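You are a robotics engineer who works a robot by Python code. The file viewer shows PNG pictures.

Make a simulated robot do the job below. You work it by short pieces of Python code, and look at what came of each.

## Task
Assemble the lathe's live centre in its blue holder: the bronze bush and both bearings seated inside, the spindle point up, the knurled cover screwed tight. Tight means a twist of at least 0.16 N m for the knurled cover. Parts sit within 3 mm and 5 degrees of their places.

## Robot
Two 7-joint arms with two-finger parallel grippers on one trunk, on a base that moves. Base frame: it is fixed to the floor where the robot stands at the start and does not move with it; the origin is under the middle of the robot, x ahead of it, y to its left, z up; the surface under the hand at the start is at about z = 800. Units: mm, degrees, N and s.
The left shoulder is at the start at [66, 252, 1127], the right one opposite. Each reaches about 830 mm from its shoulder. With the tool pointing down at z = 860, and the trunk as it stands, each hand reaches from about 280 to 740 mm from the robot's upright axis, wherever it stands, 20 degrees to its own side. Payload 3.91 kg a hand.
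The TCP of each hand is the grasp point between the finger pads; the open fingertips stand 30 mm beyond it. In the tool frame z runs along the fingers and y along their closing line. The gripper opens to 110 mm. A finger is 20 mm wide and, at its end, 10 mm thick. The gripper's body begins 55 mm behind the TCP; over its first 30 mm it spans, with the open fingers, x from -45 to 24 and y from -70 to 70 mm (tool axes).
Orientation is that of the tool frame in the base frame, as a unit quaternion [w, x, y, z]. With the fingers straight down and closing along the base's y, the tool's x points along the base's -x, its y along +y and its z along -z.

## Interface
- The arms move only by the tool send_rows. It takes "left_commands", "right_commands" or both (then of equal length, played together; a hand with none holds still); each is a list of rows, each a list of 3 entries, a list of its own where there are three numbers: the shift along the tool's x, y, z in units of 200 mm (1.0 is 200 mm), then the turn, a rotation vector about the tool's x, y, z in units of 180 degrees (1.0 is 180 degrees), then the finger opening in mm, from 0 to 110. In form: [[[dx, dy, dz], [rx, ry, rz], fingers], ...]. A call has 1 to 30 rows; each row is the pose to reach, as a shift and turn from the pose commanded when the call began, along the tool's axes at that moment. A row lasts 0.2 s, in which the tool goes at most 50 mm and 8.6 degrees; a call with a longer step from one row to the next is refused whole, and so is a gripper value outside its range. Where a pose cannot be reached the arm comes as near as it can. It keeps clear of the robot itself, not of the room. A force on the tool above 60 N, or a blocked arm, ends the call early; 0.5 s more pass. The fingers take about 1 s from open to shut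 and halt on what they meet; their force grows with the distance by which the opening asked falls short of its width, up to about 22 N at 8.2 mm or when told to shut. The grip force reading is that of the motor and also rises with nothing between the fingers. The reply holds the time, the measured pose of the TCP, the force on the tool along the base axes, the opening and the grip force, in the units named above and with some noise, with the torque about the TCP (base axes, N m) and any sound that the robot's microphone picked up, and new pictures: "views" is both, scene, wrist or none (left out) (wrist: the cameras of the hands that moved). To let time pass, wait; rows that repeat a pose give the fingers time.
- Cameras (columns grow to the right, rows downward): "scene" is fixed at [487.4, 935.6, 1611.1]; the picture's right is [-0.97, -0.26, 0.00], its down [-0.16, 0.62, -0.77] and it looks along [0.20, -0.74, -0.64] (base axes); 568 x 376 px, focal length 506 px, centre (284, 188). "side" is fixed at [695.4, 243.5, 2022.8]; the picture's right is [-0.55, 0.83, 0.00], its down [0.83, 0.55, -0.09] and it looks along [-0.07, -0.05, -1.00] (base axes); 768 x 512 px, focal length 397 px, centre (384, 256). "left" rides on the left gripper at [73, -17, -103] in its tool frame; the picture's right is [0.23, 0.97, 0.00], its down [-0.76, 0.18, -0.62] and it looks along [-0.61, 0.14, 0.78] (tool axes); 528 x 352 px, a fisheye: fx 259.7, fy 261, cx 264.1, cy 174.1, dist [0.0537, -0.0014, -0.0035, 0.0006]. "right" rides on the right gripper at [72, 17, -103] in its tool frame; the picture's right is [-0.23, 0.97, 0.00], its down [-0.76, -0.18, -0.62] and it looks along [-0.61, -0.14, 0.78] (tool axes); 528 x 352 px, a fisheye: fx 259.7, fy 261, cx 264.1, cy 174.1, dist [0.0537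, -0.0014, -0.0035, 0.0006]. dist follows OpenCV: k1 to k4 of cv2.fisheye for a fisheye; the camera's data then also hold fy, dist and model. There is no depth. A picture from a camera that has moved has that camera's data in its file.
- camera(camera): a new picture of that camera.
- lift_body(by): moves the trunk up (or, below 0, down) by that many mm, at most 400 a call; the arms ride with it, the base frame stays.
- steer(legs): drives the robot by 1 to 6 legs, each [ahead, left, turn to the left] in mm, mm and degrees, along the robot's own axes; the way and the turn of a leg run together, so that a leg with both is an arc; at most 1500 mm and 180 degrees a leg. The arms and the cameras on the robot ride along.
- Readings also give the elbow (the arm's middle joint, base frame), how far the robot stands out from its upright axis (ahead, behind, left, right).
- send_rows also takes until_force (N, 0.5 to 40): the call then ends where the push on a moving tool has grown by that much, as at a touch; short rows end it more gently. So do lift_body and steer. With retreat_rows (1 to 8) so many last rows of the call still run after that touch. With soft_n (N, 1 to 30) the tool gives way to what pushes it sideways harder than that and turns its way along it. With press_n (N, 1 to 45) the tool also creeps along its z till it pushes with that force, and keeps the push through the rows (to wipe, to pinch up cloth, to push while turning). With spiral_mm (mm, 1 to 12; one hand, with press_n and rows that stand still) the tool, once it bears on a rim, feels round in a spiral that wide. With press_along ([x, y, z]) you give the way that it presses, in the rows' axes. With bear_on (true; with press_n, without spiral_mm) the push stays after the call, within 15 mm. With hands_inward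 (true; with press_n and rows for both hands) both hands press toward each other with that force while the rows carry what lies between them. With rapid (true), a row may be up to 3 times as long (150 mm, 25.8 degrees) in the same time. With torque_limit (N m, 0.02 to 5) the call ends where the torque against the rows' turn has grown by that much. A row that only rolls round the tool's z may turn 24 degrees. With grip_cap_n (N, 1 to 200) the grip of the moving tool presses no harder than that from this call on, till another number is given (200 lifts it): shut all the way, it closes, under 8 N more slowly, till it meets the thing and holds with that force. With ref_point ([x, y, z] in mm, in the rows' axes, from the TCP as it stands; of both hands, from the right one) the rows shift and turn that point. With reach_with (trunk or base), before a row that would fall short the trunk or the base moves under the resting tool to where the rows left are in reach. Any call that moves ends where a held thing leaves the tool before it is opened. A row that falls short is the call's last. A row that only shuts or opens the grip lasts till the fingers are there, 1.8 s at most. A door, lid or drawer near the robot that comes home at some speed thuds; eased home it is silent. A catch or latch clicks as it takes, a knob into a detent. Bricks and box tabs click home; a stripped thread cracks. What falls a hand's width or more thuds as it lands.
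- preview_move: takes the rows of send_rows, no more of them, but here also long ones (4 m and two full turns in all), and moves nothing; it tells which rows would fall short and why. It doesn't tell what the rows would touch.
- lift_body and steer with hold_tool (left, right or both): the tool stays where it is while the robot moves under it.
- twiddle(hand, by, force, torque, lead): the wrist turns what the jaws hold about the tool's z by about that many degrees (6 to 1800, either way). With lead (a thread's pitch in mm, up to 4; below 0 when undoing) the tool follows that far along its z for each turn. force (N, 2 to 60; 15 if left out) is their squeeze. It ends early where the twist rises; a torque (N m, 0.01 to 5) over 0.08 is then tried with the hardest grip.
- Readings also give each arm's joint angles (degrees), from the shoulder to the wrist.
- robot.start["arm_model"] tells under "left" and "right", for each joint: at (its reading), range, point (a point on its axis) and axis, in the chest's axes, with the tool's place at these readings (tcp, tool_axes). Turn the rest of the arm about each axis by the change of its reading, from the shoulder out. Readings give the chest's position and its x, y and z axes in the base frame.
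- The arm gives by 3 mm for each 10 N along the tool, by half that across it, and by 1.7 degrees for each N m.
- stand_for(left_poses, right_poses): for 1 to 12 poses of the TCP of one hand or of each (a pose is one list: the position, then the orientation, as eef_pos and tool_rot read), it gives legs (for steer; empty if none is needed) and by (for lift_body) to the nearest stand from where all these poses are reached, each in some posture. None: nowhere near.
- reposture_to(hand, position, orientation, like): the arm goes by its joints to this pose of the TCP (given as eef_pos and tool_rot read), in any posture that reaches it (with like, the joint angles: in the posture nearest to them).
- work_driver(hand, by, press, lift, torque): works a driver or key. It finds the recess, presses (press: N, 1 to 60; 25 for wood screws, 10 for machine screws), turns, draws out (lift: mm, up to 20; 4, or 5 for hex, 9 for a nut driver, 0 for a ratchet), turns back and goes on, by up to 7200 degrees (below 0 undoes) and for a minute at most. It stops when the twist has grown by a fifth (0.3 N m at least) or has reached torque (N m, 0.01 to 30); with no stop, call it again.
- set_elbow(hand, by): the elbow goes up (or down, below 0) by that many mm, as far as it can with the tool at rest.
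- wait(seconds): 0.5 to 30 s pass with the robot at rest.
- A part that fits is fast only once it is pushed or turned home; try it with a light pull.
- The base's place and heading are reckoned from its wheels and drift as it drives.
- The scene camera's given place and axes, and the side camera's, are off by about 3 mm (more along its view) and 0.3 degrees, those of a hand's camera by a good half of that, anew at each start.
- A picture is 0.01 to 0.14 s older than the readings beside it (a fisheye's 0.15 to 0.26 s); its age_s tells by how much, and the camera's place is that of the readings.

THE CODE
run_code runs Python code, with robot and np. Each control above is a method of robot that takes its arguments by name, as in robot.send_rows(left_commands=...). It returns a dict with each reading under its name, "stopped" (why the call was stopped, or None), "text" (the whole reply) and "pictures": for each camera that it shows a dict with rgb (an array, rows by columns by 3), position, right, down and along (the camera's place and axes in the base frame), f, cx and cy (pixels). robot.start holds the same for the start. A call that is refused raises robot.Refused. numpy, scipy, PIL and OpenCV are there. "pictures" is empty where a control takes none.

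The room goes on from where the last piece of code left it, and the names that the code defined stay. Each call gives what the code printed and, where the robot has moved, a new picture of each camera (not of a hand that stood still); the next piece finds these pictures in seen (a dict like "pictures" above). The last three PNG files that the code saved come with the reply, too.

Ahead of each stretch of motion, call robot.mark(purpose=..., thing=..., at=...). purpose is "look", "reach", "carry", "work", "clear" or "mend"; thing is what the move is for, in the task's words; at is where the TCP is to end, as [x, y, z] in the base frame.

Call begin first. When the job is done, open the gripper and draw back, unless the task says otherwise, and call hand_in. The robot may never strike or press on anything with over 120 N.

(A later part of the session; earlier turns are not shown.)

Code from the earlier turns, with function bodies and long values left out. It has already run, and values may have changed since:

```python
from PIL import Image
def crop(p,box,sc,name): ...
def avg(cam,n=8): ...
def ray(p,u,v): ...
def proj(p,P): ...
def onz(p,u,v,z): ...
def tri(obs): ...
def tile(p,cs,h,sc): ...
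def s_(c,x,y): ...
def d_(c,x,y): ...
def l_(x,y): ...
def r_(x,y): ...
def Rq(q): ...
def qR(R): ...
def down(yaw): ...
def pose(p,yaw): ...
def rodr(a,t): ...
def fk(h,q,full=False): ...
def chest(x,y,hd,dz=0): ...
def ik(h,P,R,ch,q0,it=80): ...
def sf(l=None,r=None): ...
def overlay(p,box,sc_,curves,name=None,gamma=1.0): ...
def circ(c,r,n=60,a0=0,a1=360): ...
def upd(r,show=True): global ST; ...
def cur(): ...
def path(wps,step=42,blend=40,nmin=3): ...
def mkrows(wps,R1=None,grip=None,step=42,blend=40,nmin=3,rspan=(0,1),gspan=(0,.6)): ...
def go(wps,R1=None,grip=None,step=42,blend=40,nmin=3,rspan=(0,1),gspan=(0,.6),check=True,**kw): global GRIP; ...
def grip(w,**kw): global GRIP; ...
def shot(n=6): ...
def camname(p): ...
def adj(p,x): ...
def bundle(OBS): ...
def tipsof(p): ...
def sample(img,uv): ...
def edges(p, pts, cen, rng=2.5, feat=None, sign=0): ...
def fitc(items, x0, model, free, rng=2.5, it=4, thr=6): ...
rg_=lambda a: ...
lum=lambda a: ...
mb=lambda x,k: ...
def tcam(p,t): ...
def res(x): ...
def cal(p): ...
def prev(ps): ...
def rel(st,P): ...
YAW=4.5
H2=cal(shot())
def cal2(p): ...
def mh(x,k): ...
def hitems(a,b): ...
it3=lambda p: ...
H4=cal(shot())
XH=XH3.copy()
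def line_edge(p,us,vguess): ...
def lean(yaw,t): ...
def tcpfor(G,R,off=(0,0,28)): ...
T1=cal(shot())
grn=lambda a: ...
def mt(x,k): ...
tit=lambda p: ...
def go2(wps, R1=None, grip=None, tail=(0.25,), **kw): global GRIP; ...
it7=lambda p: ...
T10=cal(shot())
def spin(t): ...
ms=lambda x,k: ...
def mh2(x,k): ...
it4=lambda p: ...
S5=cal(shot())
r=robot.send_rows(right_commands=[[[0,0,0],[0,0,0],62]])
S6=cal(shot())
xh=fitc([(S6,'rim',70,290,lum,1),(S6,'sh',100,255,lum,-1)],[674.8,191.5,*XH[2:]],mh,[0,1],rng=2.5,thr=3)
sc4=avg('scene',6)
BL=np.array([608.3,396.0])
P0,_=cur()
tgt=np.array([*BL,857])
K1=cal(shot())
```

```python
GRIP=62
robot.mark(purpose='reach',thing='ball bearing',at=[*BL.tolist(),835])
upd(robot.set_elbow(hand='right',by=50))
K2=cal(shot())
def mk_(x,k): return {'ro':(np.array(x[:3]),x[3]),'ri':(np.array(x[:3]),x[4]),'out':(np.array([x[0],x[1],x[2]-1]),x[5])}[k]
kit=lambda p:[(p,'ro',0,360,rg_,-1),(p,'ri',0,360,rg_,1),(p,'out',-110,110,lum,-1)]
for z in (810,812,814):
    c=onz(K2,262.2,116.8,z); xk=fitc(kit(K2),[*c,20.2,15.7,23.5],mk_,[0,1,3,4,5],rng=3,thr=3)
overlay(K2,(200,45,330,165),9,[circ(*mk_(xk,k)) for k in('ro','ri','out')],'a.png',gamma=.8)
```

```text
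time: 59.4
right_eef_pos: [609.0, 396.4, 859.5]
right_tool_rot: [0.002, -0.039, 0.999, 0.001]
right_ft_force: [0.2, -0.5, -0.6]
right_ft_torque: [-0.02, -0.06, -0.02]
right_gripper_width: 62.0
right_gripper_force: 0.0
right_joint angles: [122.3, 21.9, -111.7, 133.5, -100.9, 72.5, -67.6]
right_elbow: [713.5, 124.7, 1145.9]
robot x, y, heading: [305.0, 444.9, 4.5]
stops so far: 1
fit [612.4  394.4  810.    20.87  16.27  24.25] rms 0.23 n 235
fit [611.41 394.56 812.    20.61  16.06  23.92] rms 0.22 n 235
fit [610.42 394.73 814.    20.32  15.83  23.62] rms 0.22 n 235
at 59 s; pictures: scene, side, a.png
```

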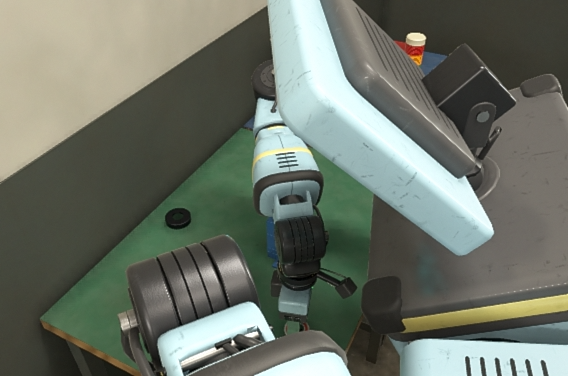

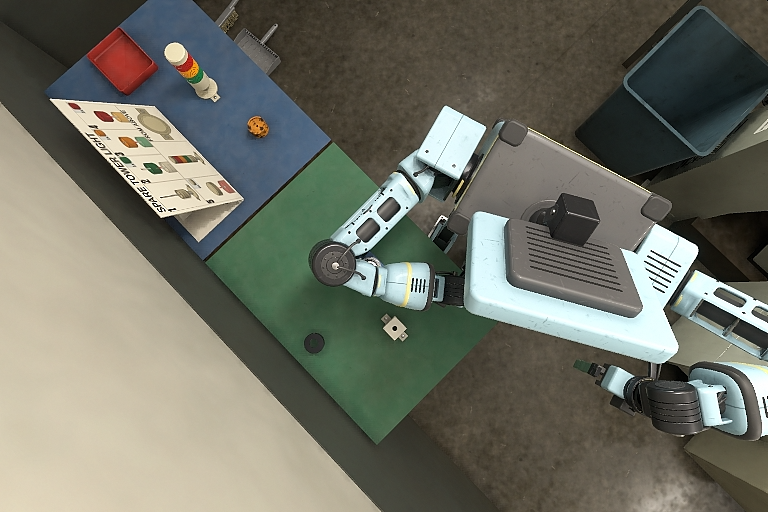

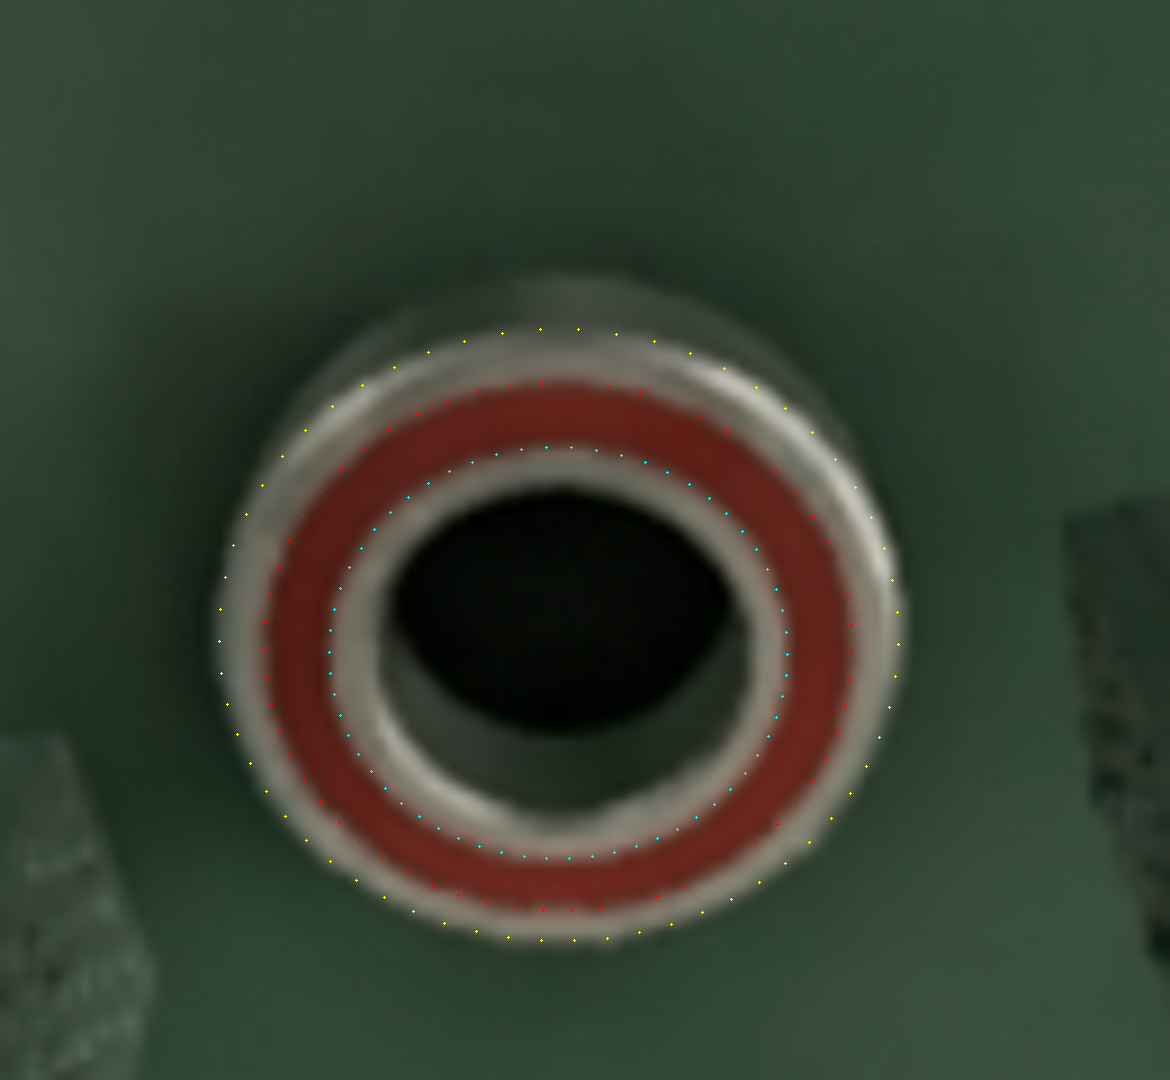

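```python
tgt=np.array([610.7,394.7,836.3])
robot.mark(purpose='reach',thing='ball bearing',at=tgt.tolist())
go2([tgt],down(YAW),57,step=10,tail=(.15,))
K3=cal(shot())
c=onz(K3,264,135,813.3); xk=fitc(kit(K3),[*c,20.4,15.9,23.6],mk_,[0,1,2],rng=4,thr=3)
o_=K3['R'].inv().apply(xk[:3]-K3['P']); print(o_)
if abs(o_[0])<3 and abs(o_[1])<2.5 and 21<o_[2]<25:
    grip(0); K3=cal(shot()); xk=fitc(kit(K3)[:2],xk,mk_,[0,1,2],rng=3,thr=3); print(K3['R'].inv().apply(xk[:3]-K3['P']))
overlay(K3,(200,65,330,185),9,[circ(*mk_(xk,k)) for k in('ro','ri','out')],'a.png',gamma=.8)
```

```text
preview: every row is in reach 5
time: 60.5
right_eef_pos: [610.4, 395.6, 835.1]
right_tool_rot: [-0.003, -0.039, 0.999, 0.0]
right_ft_force: [-0.2, -0.2, 0.7]
right_ft_torque: [0.02, 0.0, -0.03]
right_gripper_width: 57.3
right_gripper_force: 0.1
right_joint angles: [119.5, 21.7, -113.9, 131.8, -104.1, 71.5, -68.2]
right_elbow: [714.8, 123.0, 1130.6]
right joints allow a turn about the tool's z of: [260.0, -110.0]
robot x, y, heading: [305.0, 444.9, 4.5]
stops so far: 1
fit [610.7  395.08 810.58  20.4   15.9   23.6 ] rms 0.3 n 233
[-0.40567601 -0.55002349 24.51671776]
time: 61.5
right_eef_pos: [610.4, 395.5, 835.1]
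right_tool_rot: [-0.003, -0.039, 0.999, 0.001]
right_ft_force: [0.1, 0.3, 0.4]
right_mean force: [0.04, 0.0, 0.12]
right_ft_torque: [0.01, 0.02, 0.01]
right_gripper_width: 46.1
right_gripper_force: 21.9
right_joint angles: [119.5, 21.8, -113.9, 131.8, -104.1, 71.5, -68.2]
right_elbow: [714.8, 123.0, 1130.6]
right joints allow a turn about the tool's z of: [260.0, -110.0]
robot x, y, heading: [305.0, 444.9, 4.5]
stops so far: 1
fit [610.88 395.38 811.45  20.4   15.9   23.6 ] rms 0.25 n 180
[-0.61262156 -0.21183252 23.64251713]
at 62 s; pictures: scene, right, side, a.png
```

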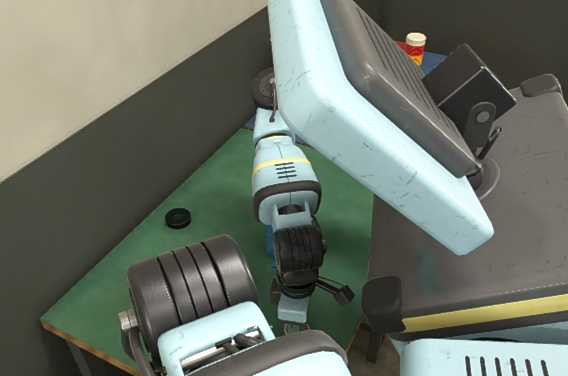

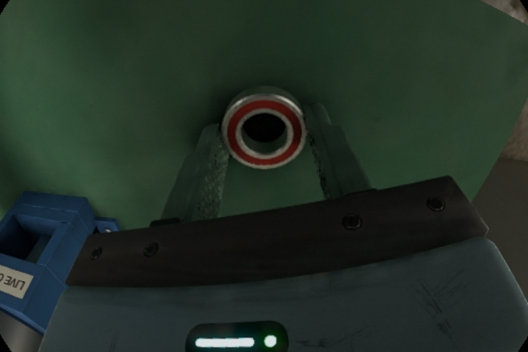

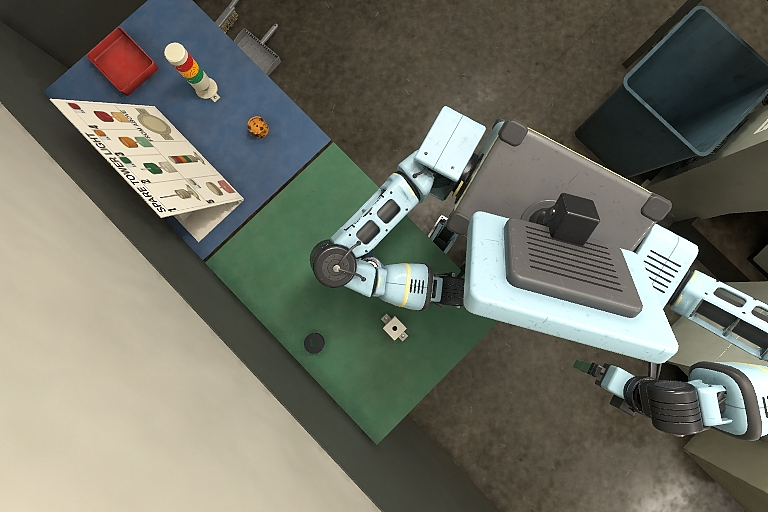

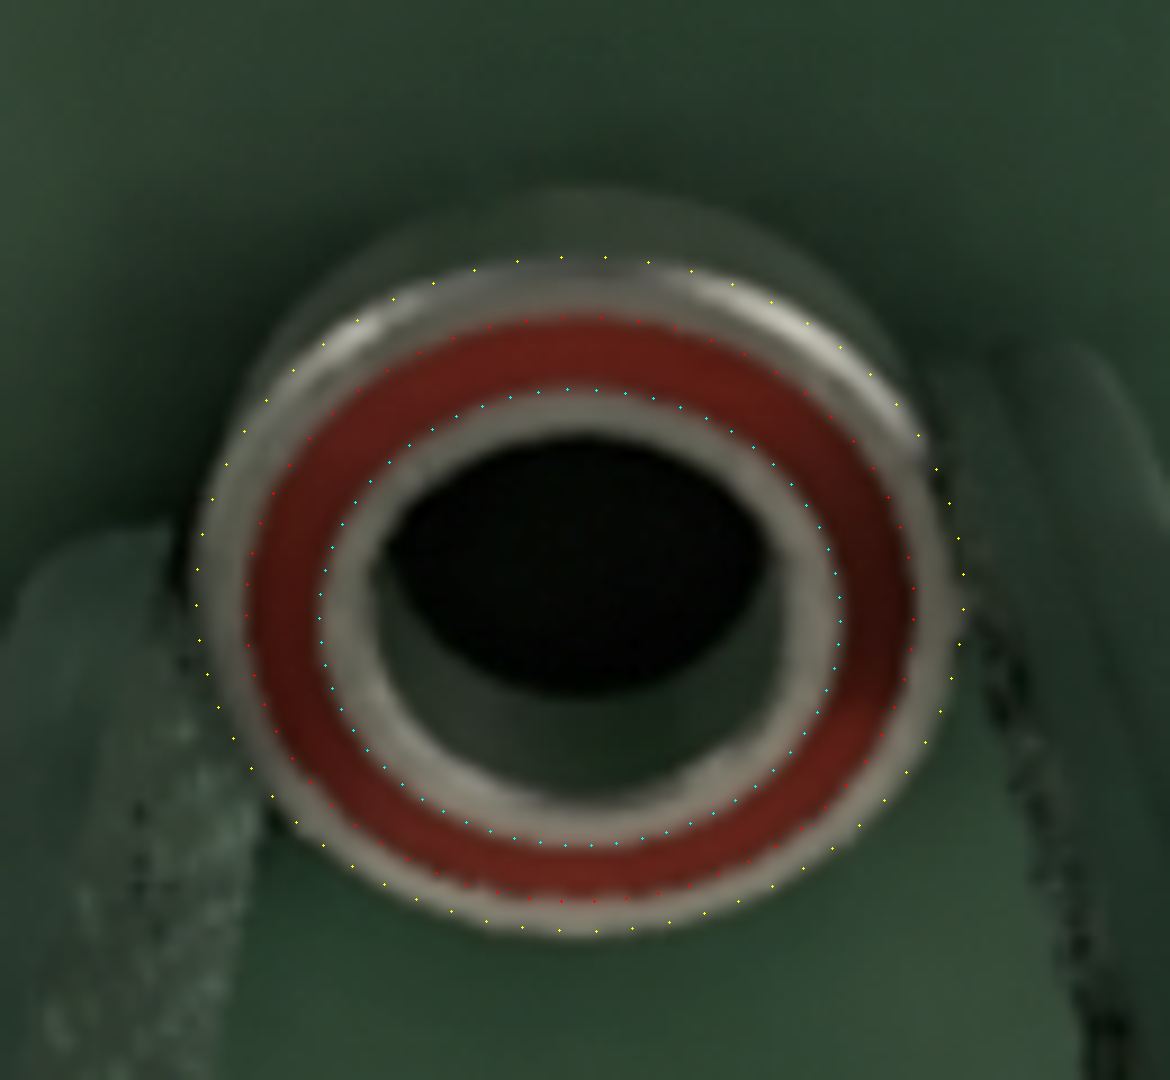

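```python
OK_=np.array([-.6,-.2,23.6]); P0,_=cur(); tgt=np.array([673.0,191.2,1050])
robot.mark(purpose='carry',thing='ball bearing',at=tgt.tolist())
go2([P0+[3,0,45],[655,385,990],[690,280,1090],tgt+[0,0,40],tgt],None,None,step=36,blend=22,tail=(.3,.03))
K4=cal(shot())
xk=fitc(kit(K4)[:2],[*(K4['P']+K4['R'].apply(OK_)),20.4,15.9,23.6],mk_,[0,1,2],rng=3,thr=3); print(K4['R'].inv().apply(xk[:3]-K4['P']))
xh=fitc([(K4,'rim',100,260,lum,1),(K4,'sh',95,260,lum,-1)],XH,mh,[0,1],rng=3,thr=3)
print('offset',xh[:2]-xk[:2])
overlay(K4,(195,40,335,180),8,[circ(*mk_(xk,'ro')),circ(*mh(xh,'rim')),circ(*mh(xh,'sh')),np.array([[*xh[:2],1023]])],'a.png',gamma=.8)
sc4=avg('scene',6); crop(sc4,(262,135,322,210),14,'c.png')
```

```text
preview: every row is in reach 17
time: 65.1
right_eef_pos: [670.8, 190.3, 1050.3]
right_tool_rot: [-0.003, -0.039, 0.999, 0.001]
right_ft_force: [0.1, -0.8, -0.4]
right_ft_torque: [-0.01, -0.01, 0.0]
right_gripper_width: 46.1
right_gripper_force: 22.1
right_joint angles: [141.6, 67.6, -93.1, 134.1, -69.6, 97.4, -112.6]
right_elbow: [551.2, -89.8, 1192.2]
right joints allow a turn about the tool's z of: [290.0, -60.0]
robot x, y, heading: [305.0, 444.9, 4.5]
stops so far: 1
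fit [ 671.38  190.17 1026.64   20.4    15.9    23.6 ] rms 0.24 n 180
[-0.70475846 -0.22854484 23.66020617]
fit [673.71 190.22 987.6   24.64  12.07  30.15  29.31  13.04  20.35  68.55
  10.96  16.64  24.66] rms 0.21 n 81
offset [2.33127998 0.05600829]
at 65 s; pictures: scene, right, side, a.png, c.png
```

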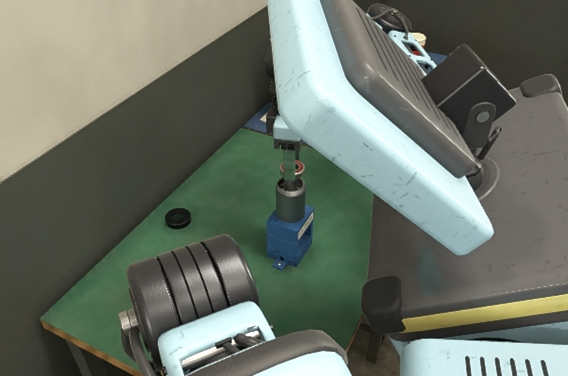

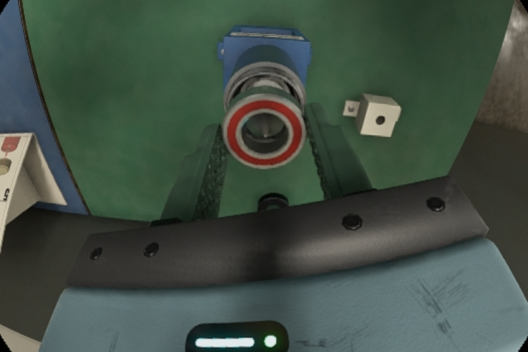

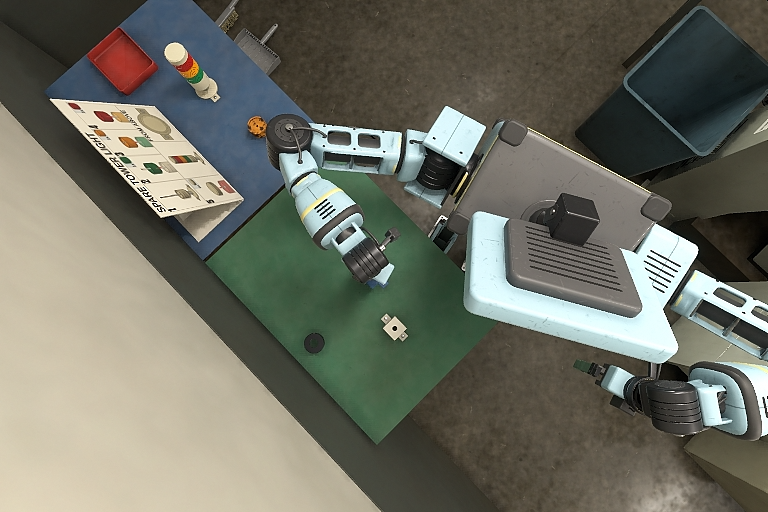

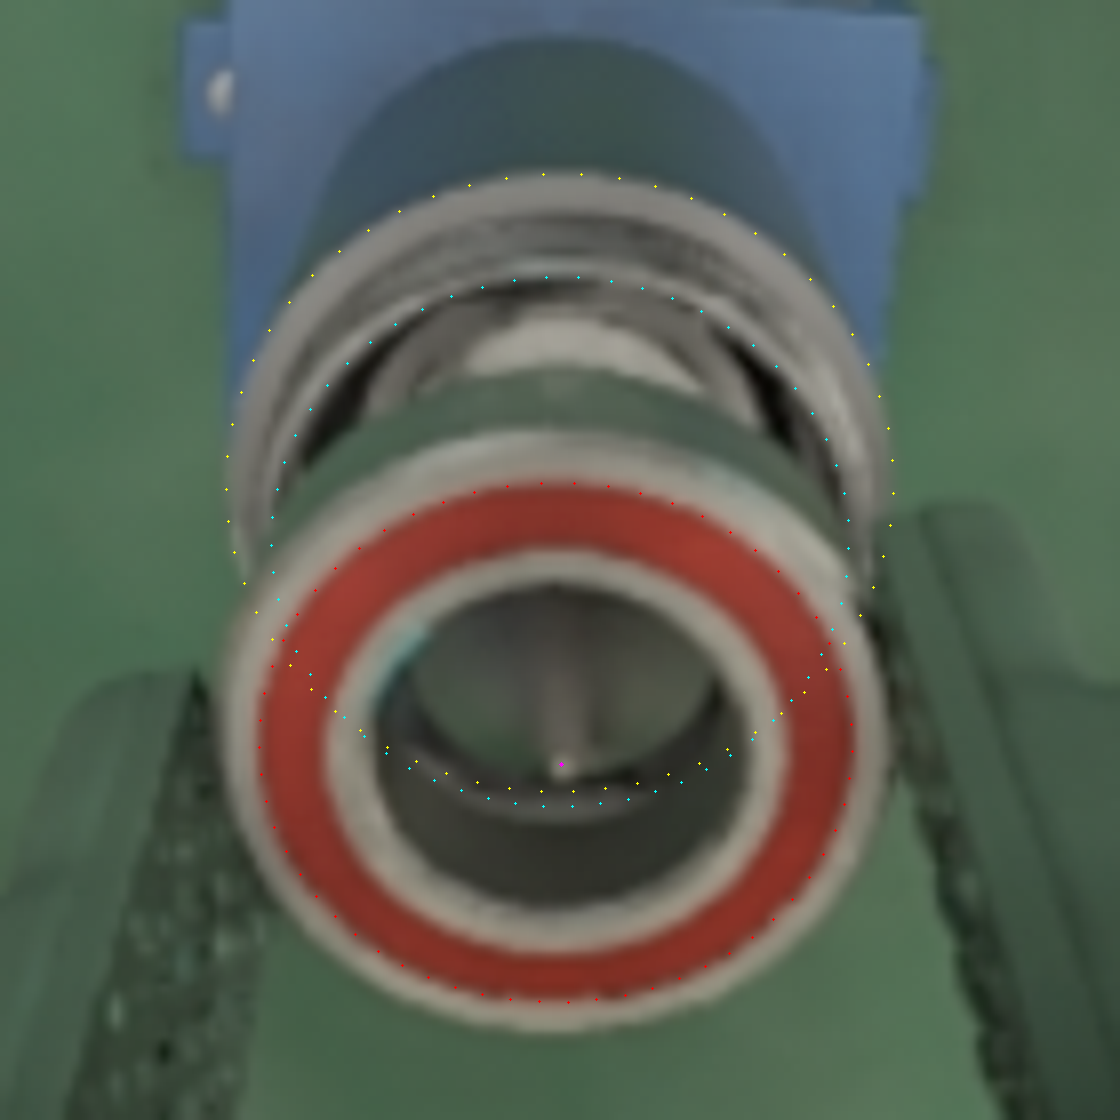

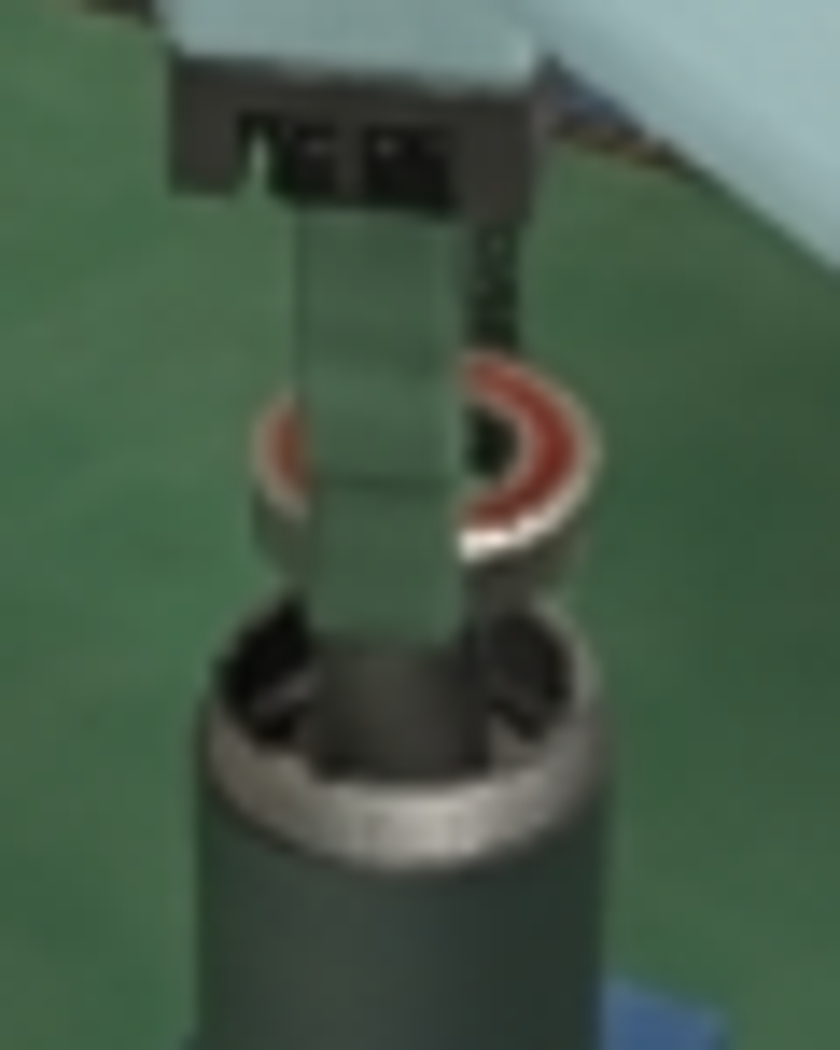

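```python
P0,_=cur(); tgt=np.array([P0[0]+2.4,P0[1]+.1,1019.3])
robot.mark(purpose='carry',thing='ball bearing',at=tgt.tolist())
go2([[tgt[0],tgt[1],1045],tgt],None,None,step=4.5,blend=2,until_force=6,tail=())
K5=cal(shot())
xk=fitc(kit(K5)[:2],[*(K5['P']+K5['R'].apply(OK_)),20.4,15.9,23.6],mk_,[0,1,2],rng=3,thr=3); print(K5['R'].inv().apply(xk[:3]-K5['P']))
xh=fitc([(K5,'sh',100,255,lum,-1)],XH,mh,[0,1],rng=3,thr=3)
overlay(K5,(195,45,335,185),8,[circ(*mk_(xk,'ro')),circ(*mh(xh,'rim')),circ(*mh(xh,'sh'))],'a.png',gamma=.8)
sc4=avg('scene',6); crop(sc4,(262,140,322,215),14,'c.png')
```

```text
preview: every row is in reach 10
time: 67.6
right_eef_pos: [672.6, 190.5, 1020.4]
right_tool_rot: [-0.004, -0.039, 0.999, 0.001]
right_ft_force: [-0.2, -0.3, -0.8]
right_ft_torque: [0.01, 0.0, 0.02]
right_gripper_width: 46.1
right_gripper_force: 21.9
right_joint angles: [139.0, 68.2, -96.8, 135.6, -74.6, 93.7, -112.8]
right_elbow: [552.5, -90.5, 1184.3]
right joints allow a turn about the tool's z of: [290.0, -60.0]
robot x, y, heading: [305.0, 444.9, 4.5]
stops so far: 1
fit [672.4  190.44 997.78  20.4   15.9   23.6 ] rms 0.35 n 168
[ 0.02898636 -0.09624792 22.61801985]
fit [672.69 190.39 987.6   24.64  12.07  30.15  29.31  13.04  20.35  68.55
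  10.96  16.64  24.66] rms 0.16 n 36
at 68 s; pictures: scene, right, side, a.png, c.png
```

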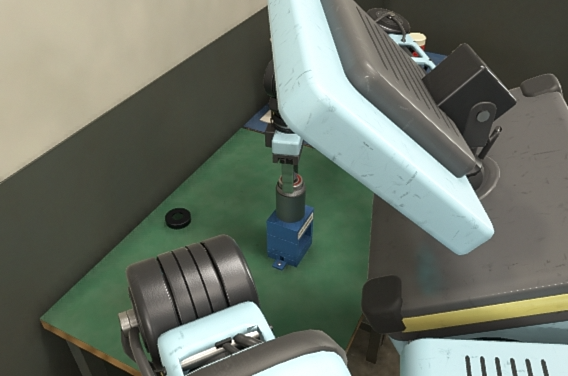

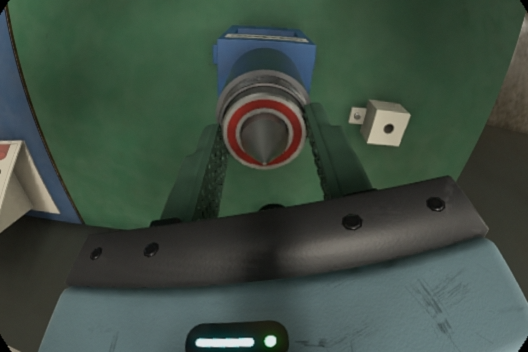

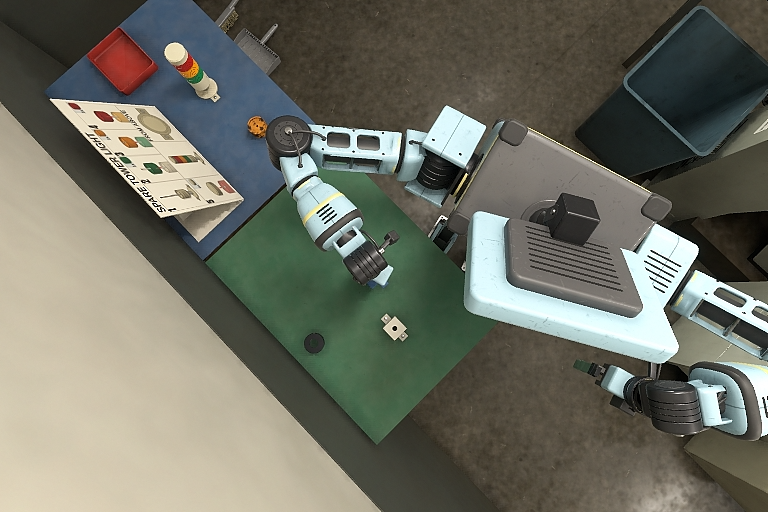

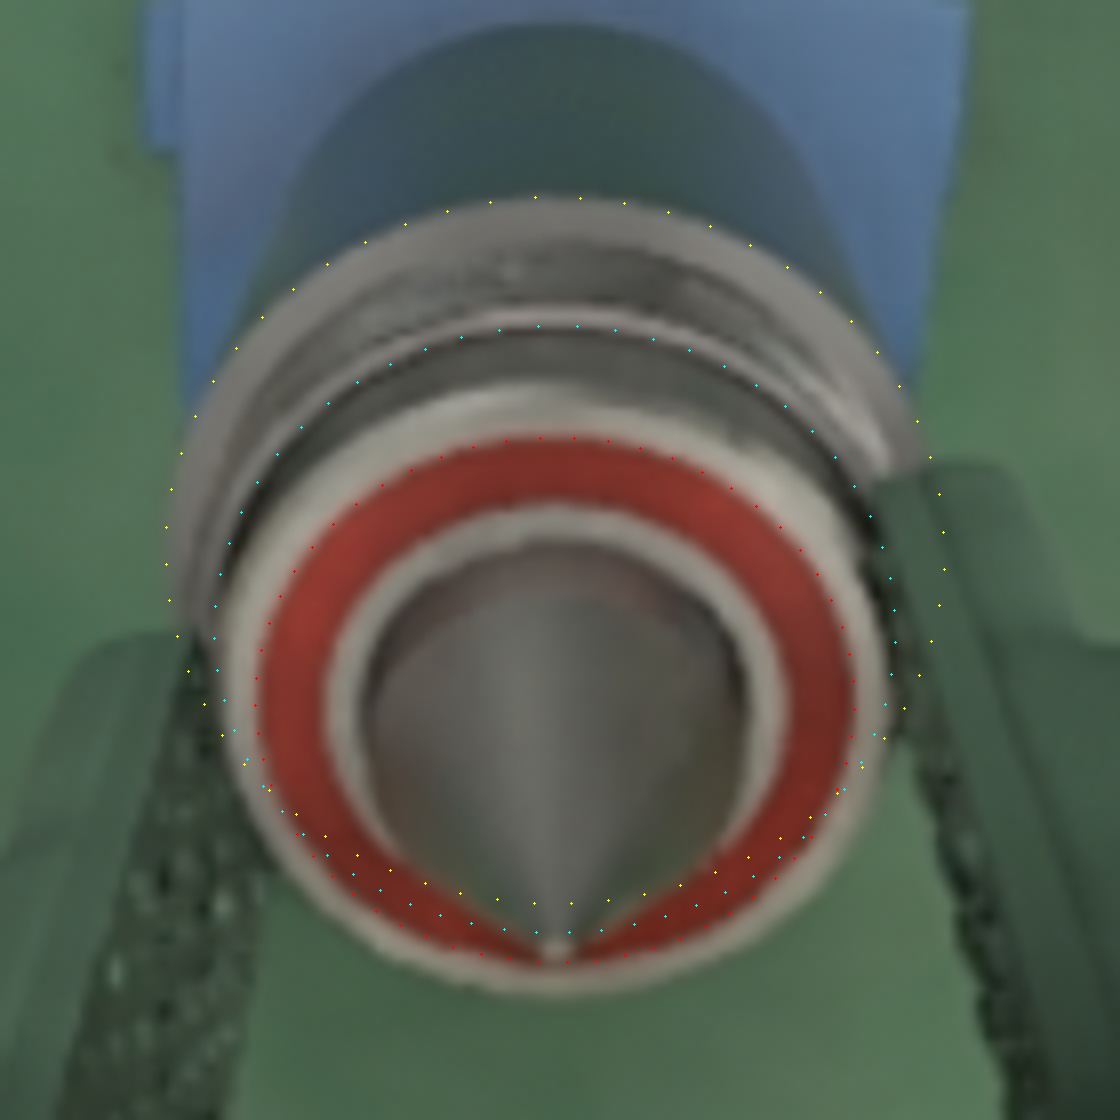

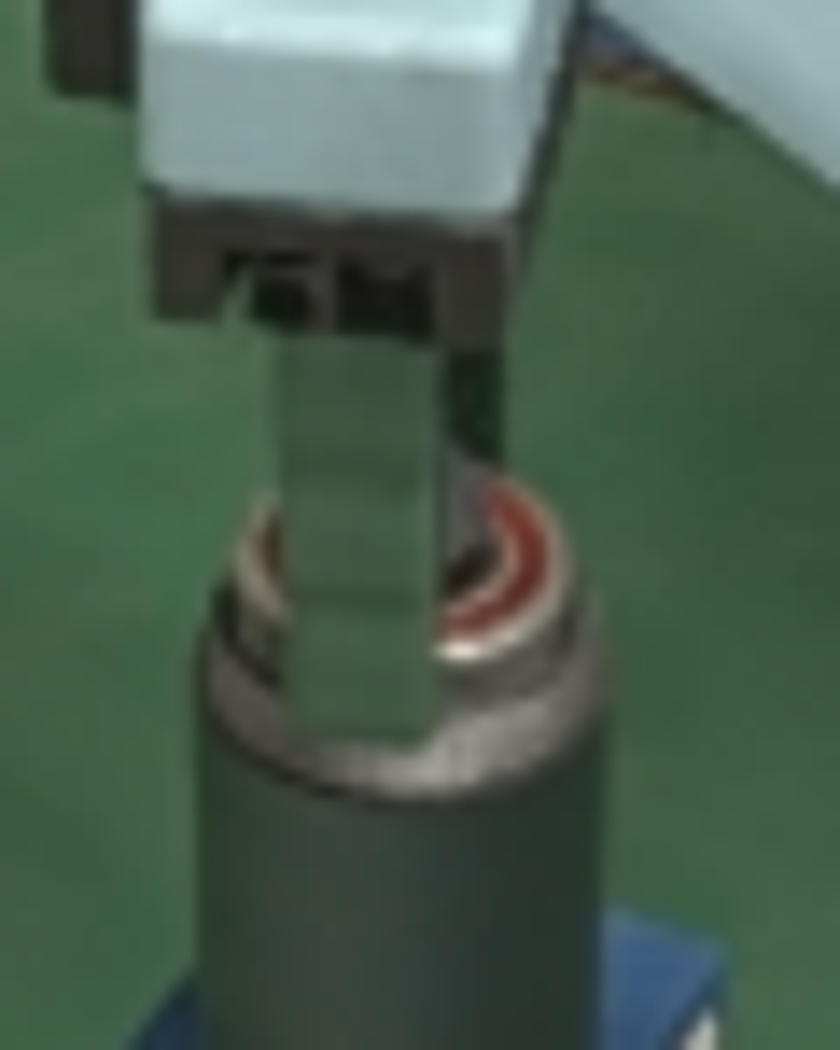

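```python
robot.mark(purpose='clear',thing='ball bearing',at=cur()[0].tolist())
r=robot.send_rows(right_commands=[[[0,0,0],[0,0,0],78]]*2); GRIP=78; upd(r)
K6=cal(shot())
xh=fitc([(K6,'sh',100,255,lum,-1)],XH,mh,[0,1],rng=3,thr=3)
xk=fitc([(K6,'ro',50,295,rg_,-1),(K6,'ri',70,275,rg_,1)],[xh[0],xh[1],985.5,20.4,15.9,23.6],mk_,[2],rng=3,thr=3)
overlay(K6,(195,45,335,185),8,[circ(*mk_(xk,'ro')),circ(*mk_(xk,'ri')),circ(*mh(xh,'rim'))],'a.png',gamma=.8)
sc4=avg('scene',6); crop(sc4,(262,140,322,215),14,'c.png')
```

```text
time: 68.6
right_eef_pos: [672.6, 190.5, 1020.3]
right_tool_rot: [-0.004, -0.039, 0.999, 0.001]
right_ft_force: [-0.7, -0.3, -0.7]
right_mean force: [-0.16, 0.17, -0.07]
right_ft_torque: [0.0, 0.03, 0.01]
right_gripper_width: 78.2
right_gripper_force: 0.1
right_joint angles: [138.9, 68.3, -96.8, 135.6, -74.6, 93.7, -112.8]
right_elbow: [552.5, -90.5, 1184.3]
right joints allow a turn about the tool's z of: [290.0, -60.0]
robot x, y, heading: [305.0, 444.9, 4.5]
stops so far: 1
fit [672.96 190.34 987.6   24.64  12.07  30.15  29.31  13.04  20.35  68.55
  10.96  16.64  24.66] rms 0.18 n 38
fit [672.96 190.34 988.11  20.4   15.9   23.6 ] rms 0.27 n 112
at 69 s; pictures: scene, right, side, a.png, c.png
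```

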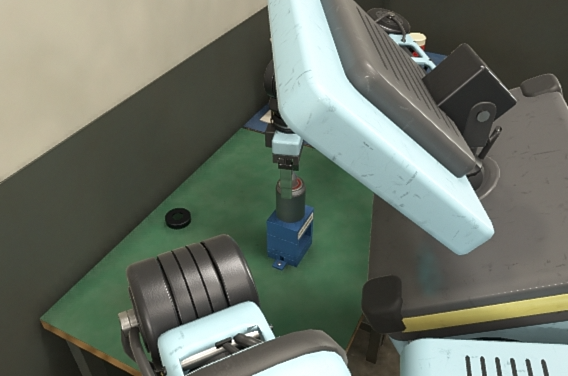

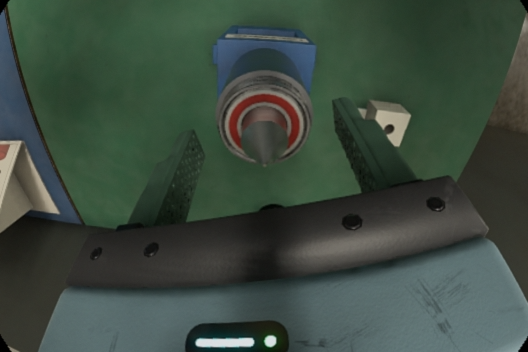

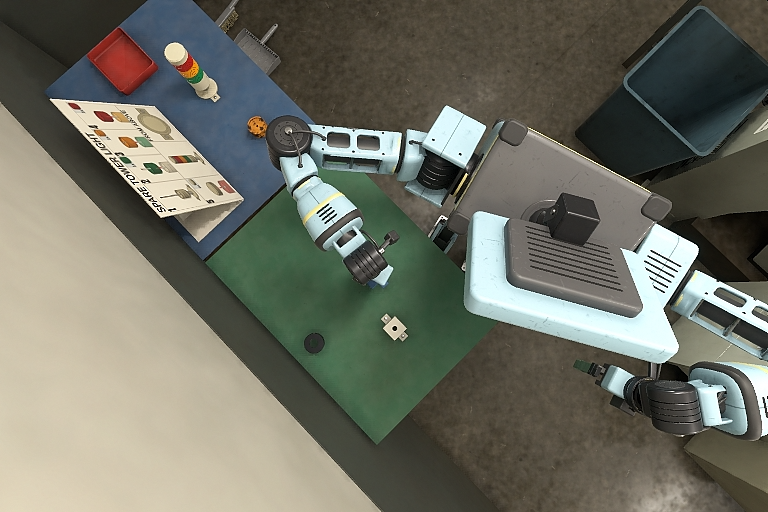

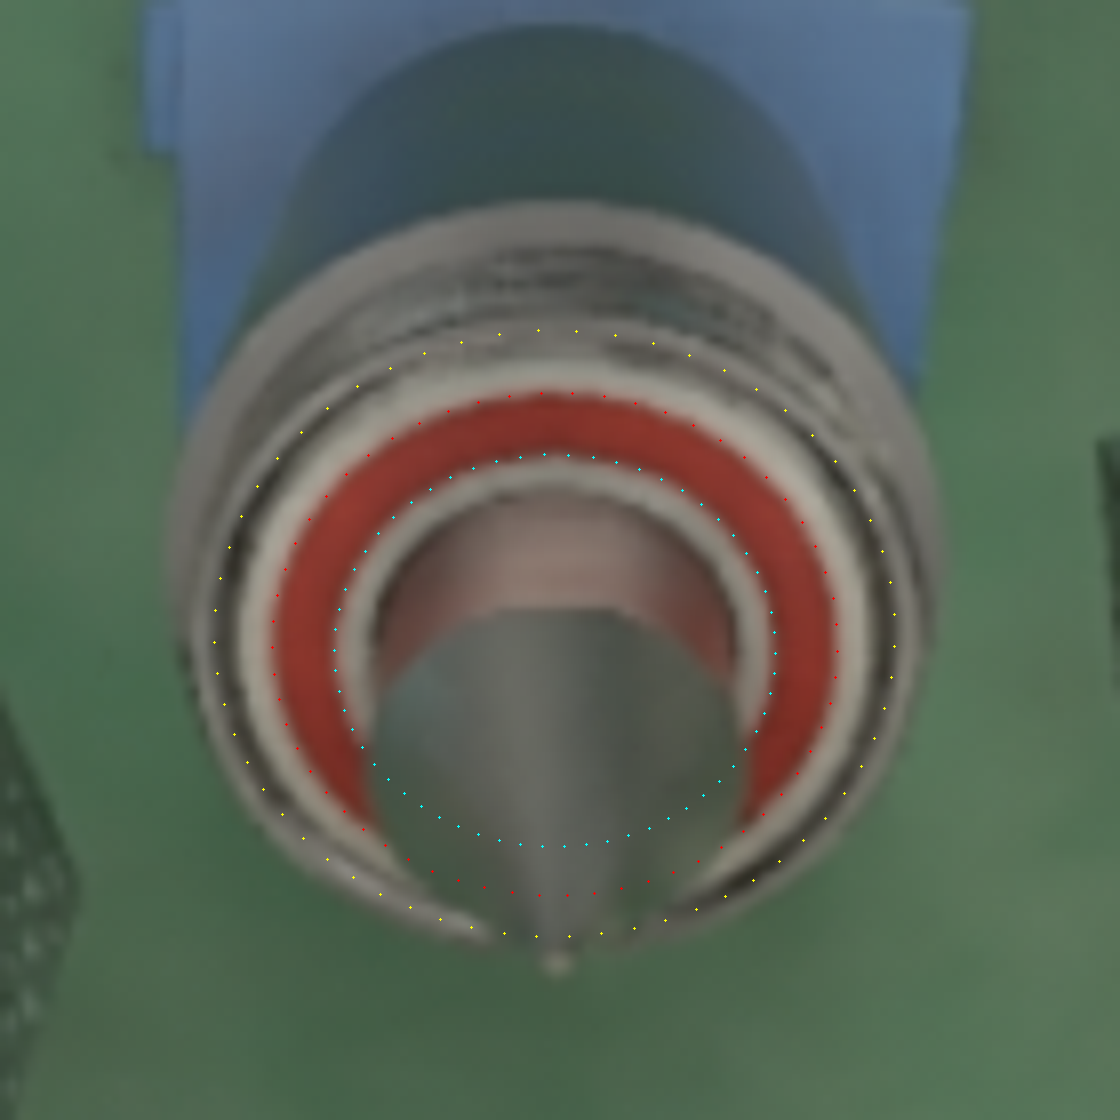

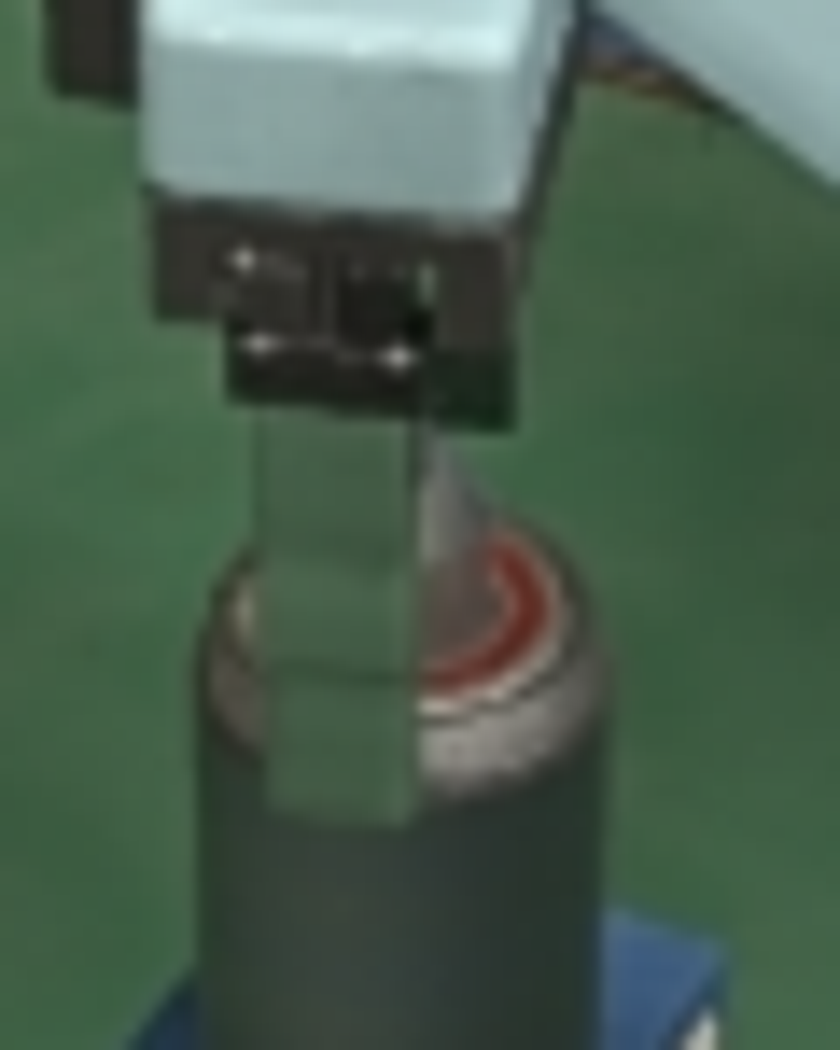

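```python
def zon(p,u,v,c,r,far):
    d=ray(p,u,v); o=p['position']-[c[0],c[1],0]; a=d[:2]@d[:2]; b=o[:2]@d[:2]; cc=o[:2]@o[:2]-r*r
    t=(-b+(1 if far else -1)*np.sqrt(b*b-a*cc))/a; return round(float(o[2]+t*d[2]),1)
print('step',[zon(T10,195+540/8,50+716/8,[673.4,190.8],r,True)-987.6 for r in (23.7,24,24.3)])
print('collar top',[zon(S6,195+558/8,45+413/8,[674.34,191.5],r,False)-987.6 for r in (12.3,12.5)])
print('cone base',[zon(S6,195+558/8,45+599/8,[674.34,191.5],r,False)-987.6 for r in (12.3,12.5)])
print('ball bottom inner far',[zon(K3,200+580/9,65+700/9,[610.88,395.38],r,True)-811.45 for r in (12.7,13)],'outer near',zon(K3,200+580/9,65+186/9,[610.88,395.38],23.5,False)-811.45)
a=overlay(T10,(215,80,315,165),8,[circ([673.4,190.8,987.6-d],24) for d in (12,15)],gamma=.7)
b=overlay(S6,(215,80,315,165),8,[circ([674.34,191.5,987.6-d],24) for d in (12,15)],gamma=.7)
Image.fromarray(np.hstack([a,b])).save('a.png')
print(onz(T10,269,188,813),onz(T1,27,158,813),tri([(T10,269,188),(T1,27,158)]))
```

```text
step [-15.0, -15.300000000000068, -15.700000000000045]
collar top [-15.600000000000023, -15.0]
cone base [15.600000000000023, 16.0]
ball bottom inner far [-12.75, -13.25] outer near -13.650000000000091
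[945.08820934 165.86337749 813.        ] [948.45769133 169.57789334 813.        ] (array([949.9, 165.3, 809.9]), [array([-0. ,  0.3]), array([ 0.1, -0.6])])
at 69 s; pictures: a.png
```

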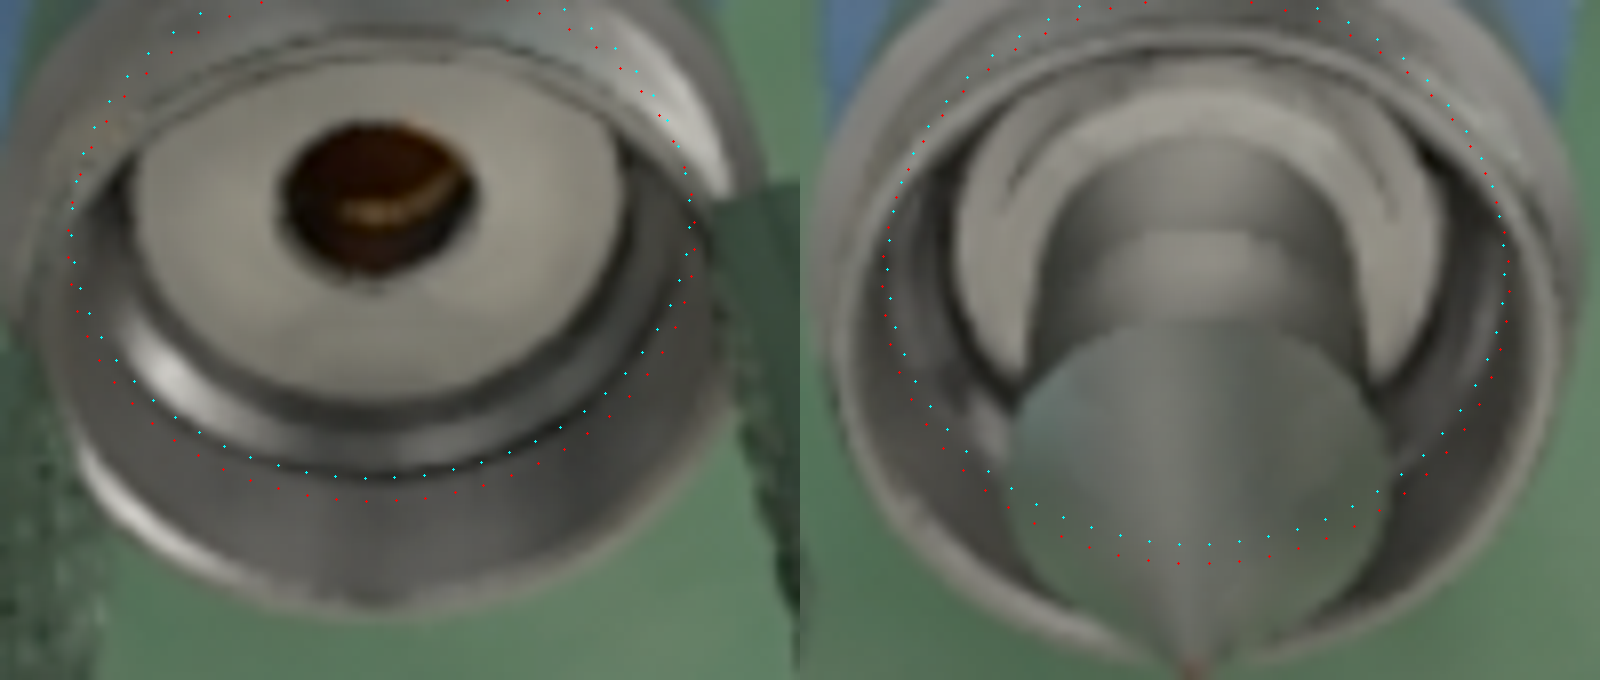

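```python
P0,_=cur(); CV=np.array([949.3,166.0]); tgt=np.array([*CV,858])
robot.mark(purpose='reach',thing='knurled cover',at=[*CV.tolist(),833])
go2([P0+[0,0,60],[790,180,1040],[935,167,915],tgt+[0,0,20],tgt],down(YAW),78,step=38,blend=22,tail=(.3,.03))
C1=cal(shot())
overlay(C1,(195,45,335,175),8,[circ([*CV,812],31.5),circ([*CV,812],14),circ([*CV,799],31.5)],'a.png',gamma=.55)
```

```text
preview: every row is in reach 16
time: 71.9
right_eef_pos: [950.3, 167.6, 858.6]
right_tool_rot: [0.0, -0.039, 0.999, 0.0]
right_ft_force: [0.0, -0.2, -0.1]
right_ft_torque: [0.02, 0.0, -0.01]
right_gripper_width: 78.2
right_gripper_force: 0.1
right_joint angles: [115.2, 38.1, -102.0, 65.6, -86.0, 77.2, -153.0]
right_elbow: [677.1, 35.8, 1116.1]
right joints allow a turn about the tool's z of: [320.0, -20.0]
robot x, y, heading: [305.0, 444.9, 4.5]
stops so far: 1
at 72 s; pictures: scene, right, side, a.png
```

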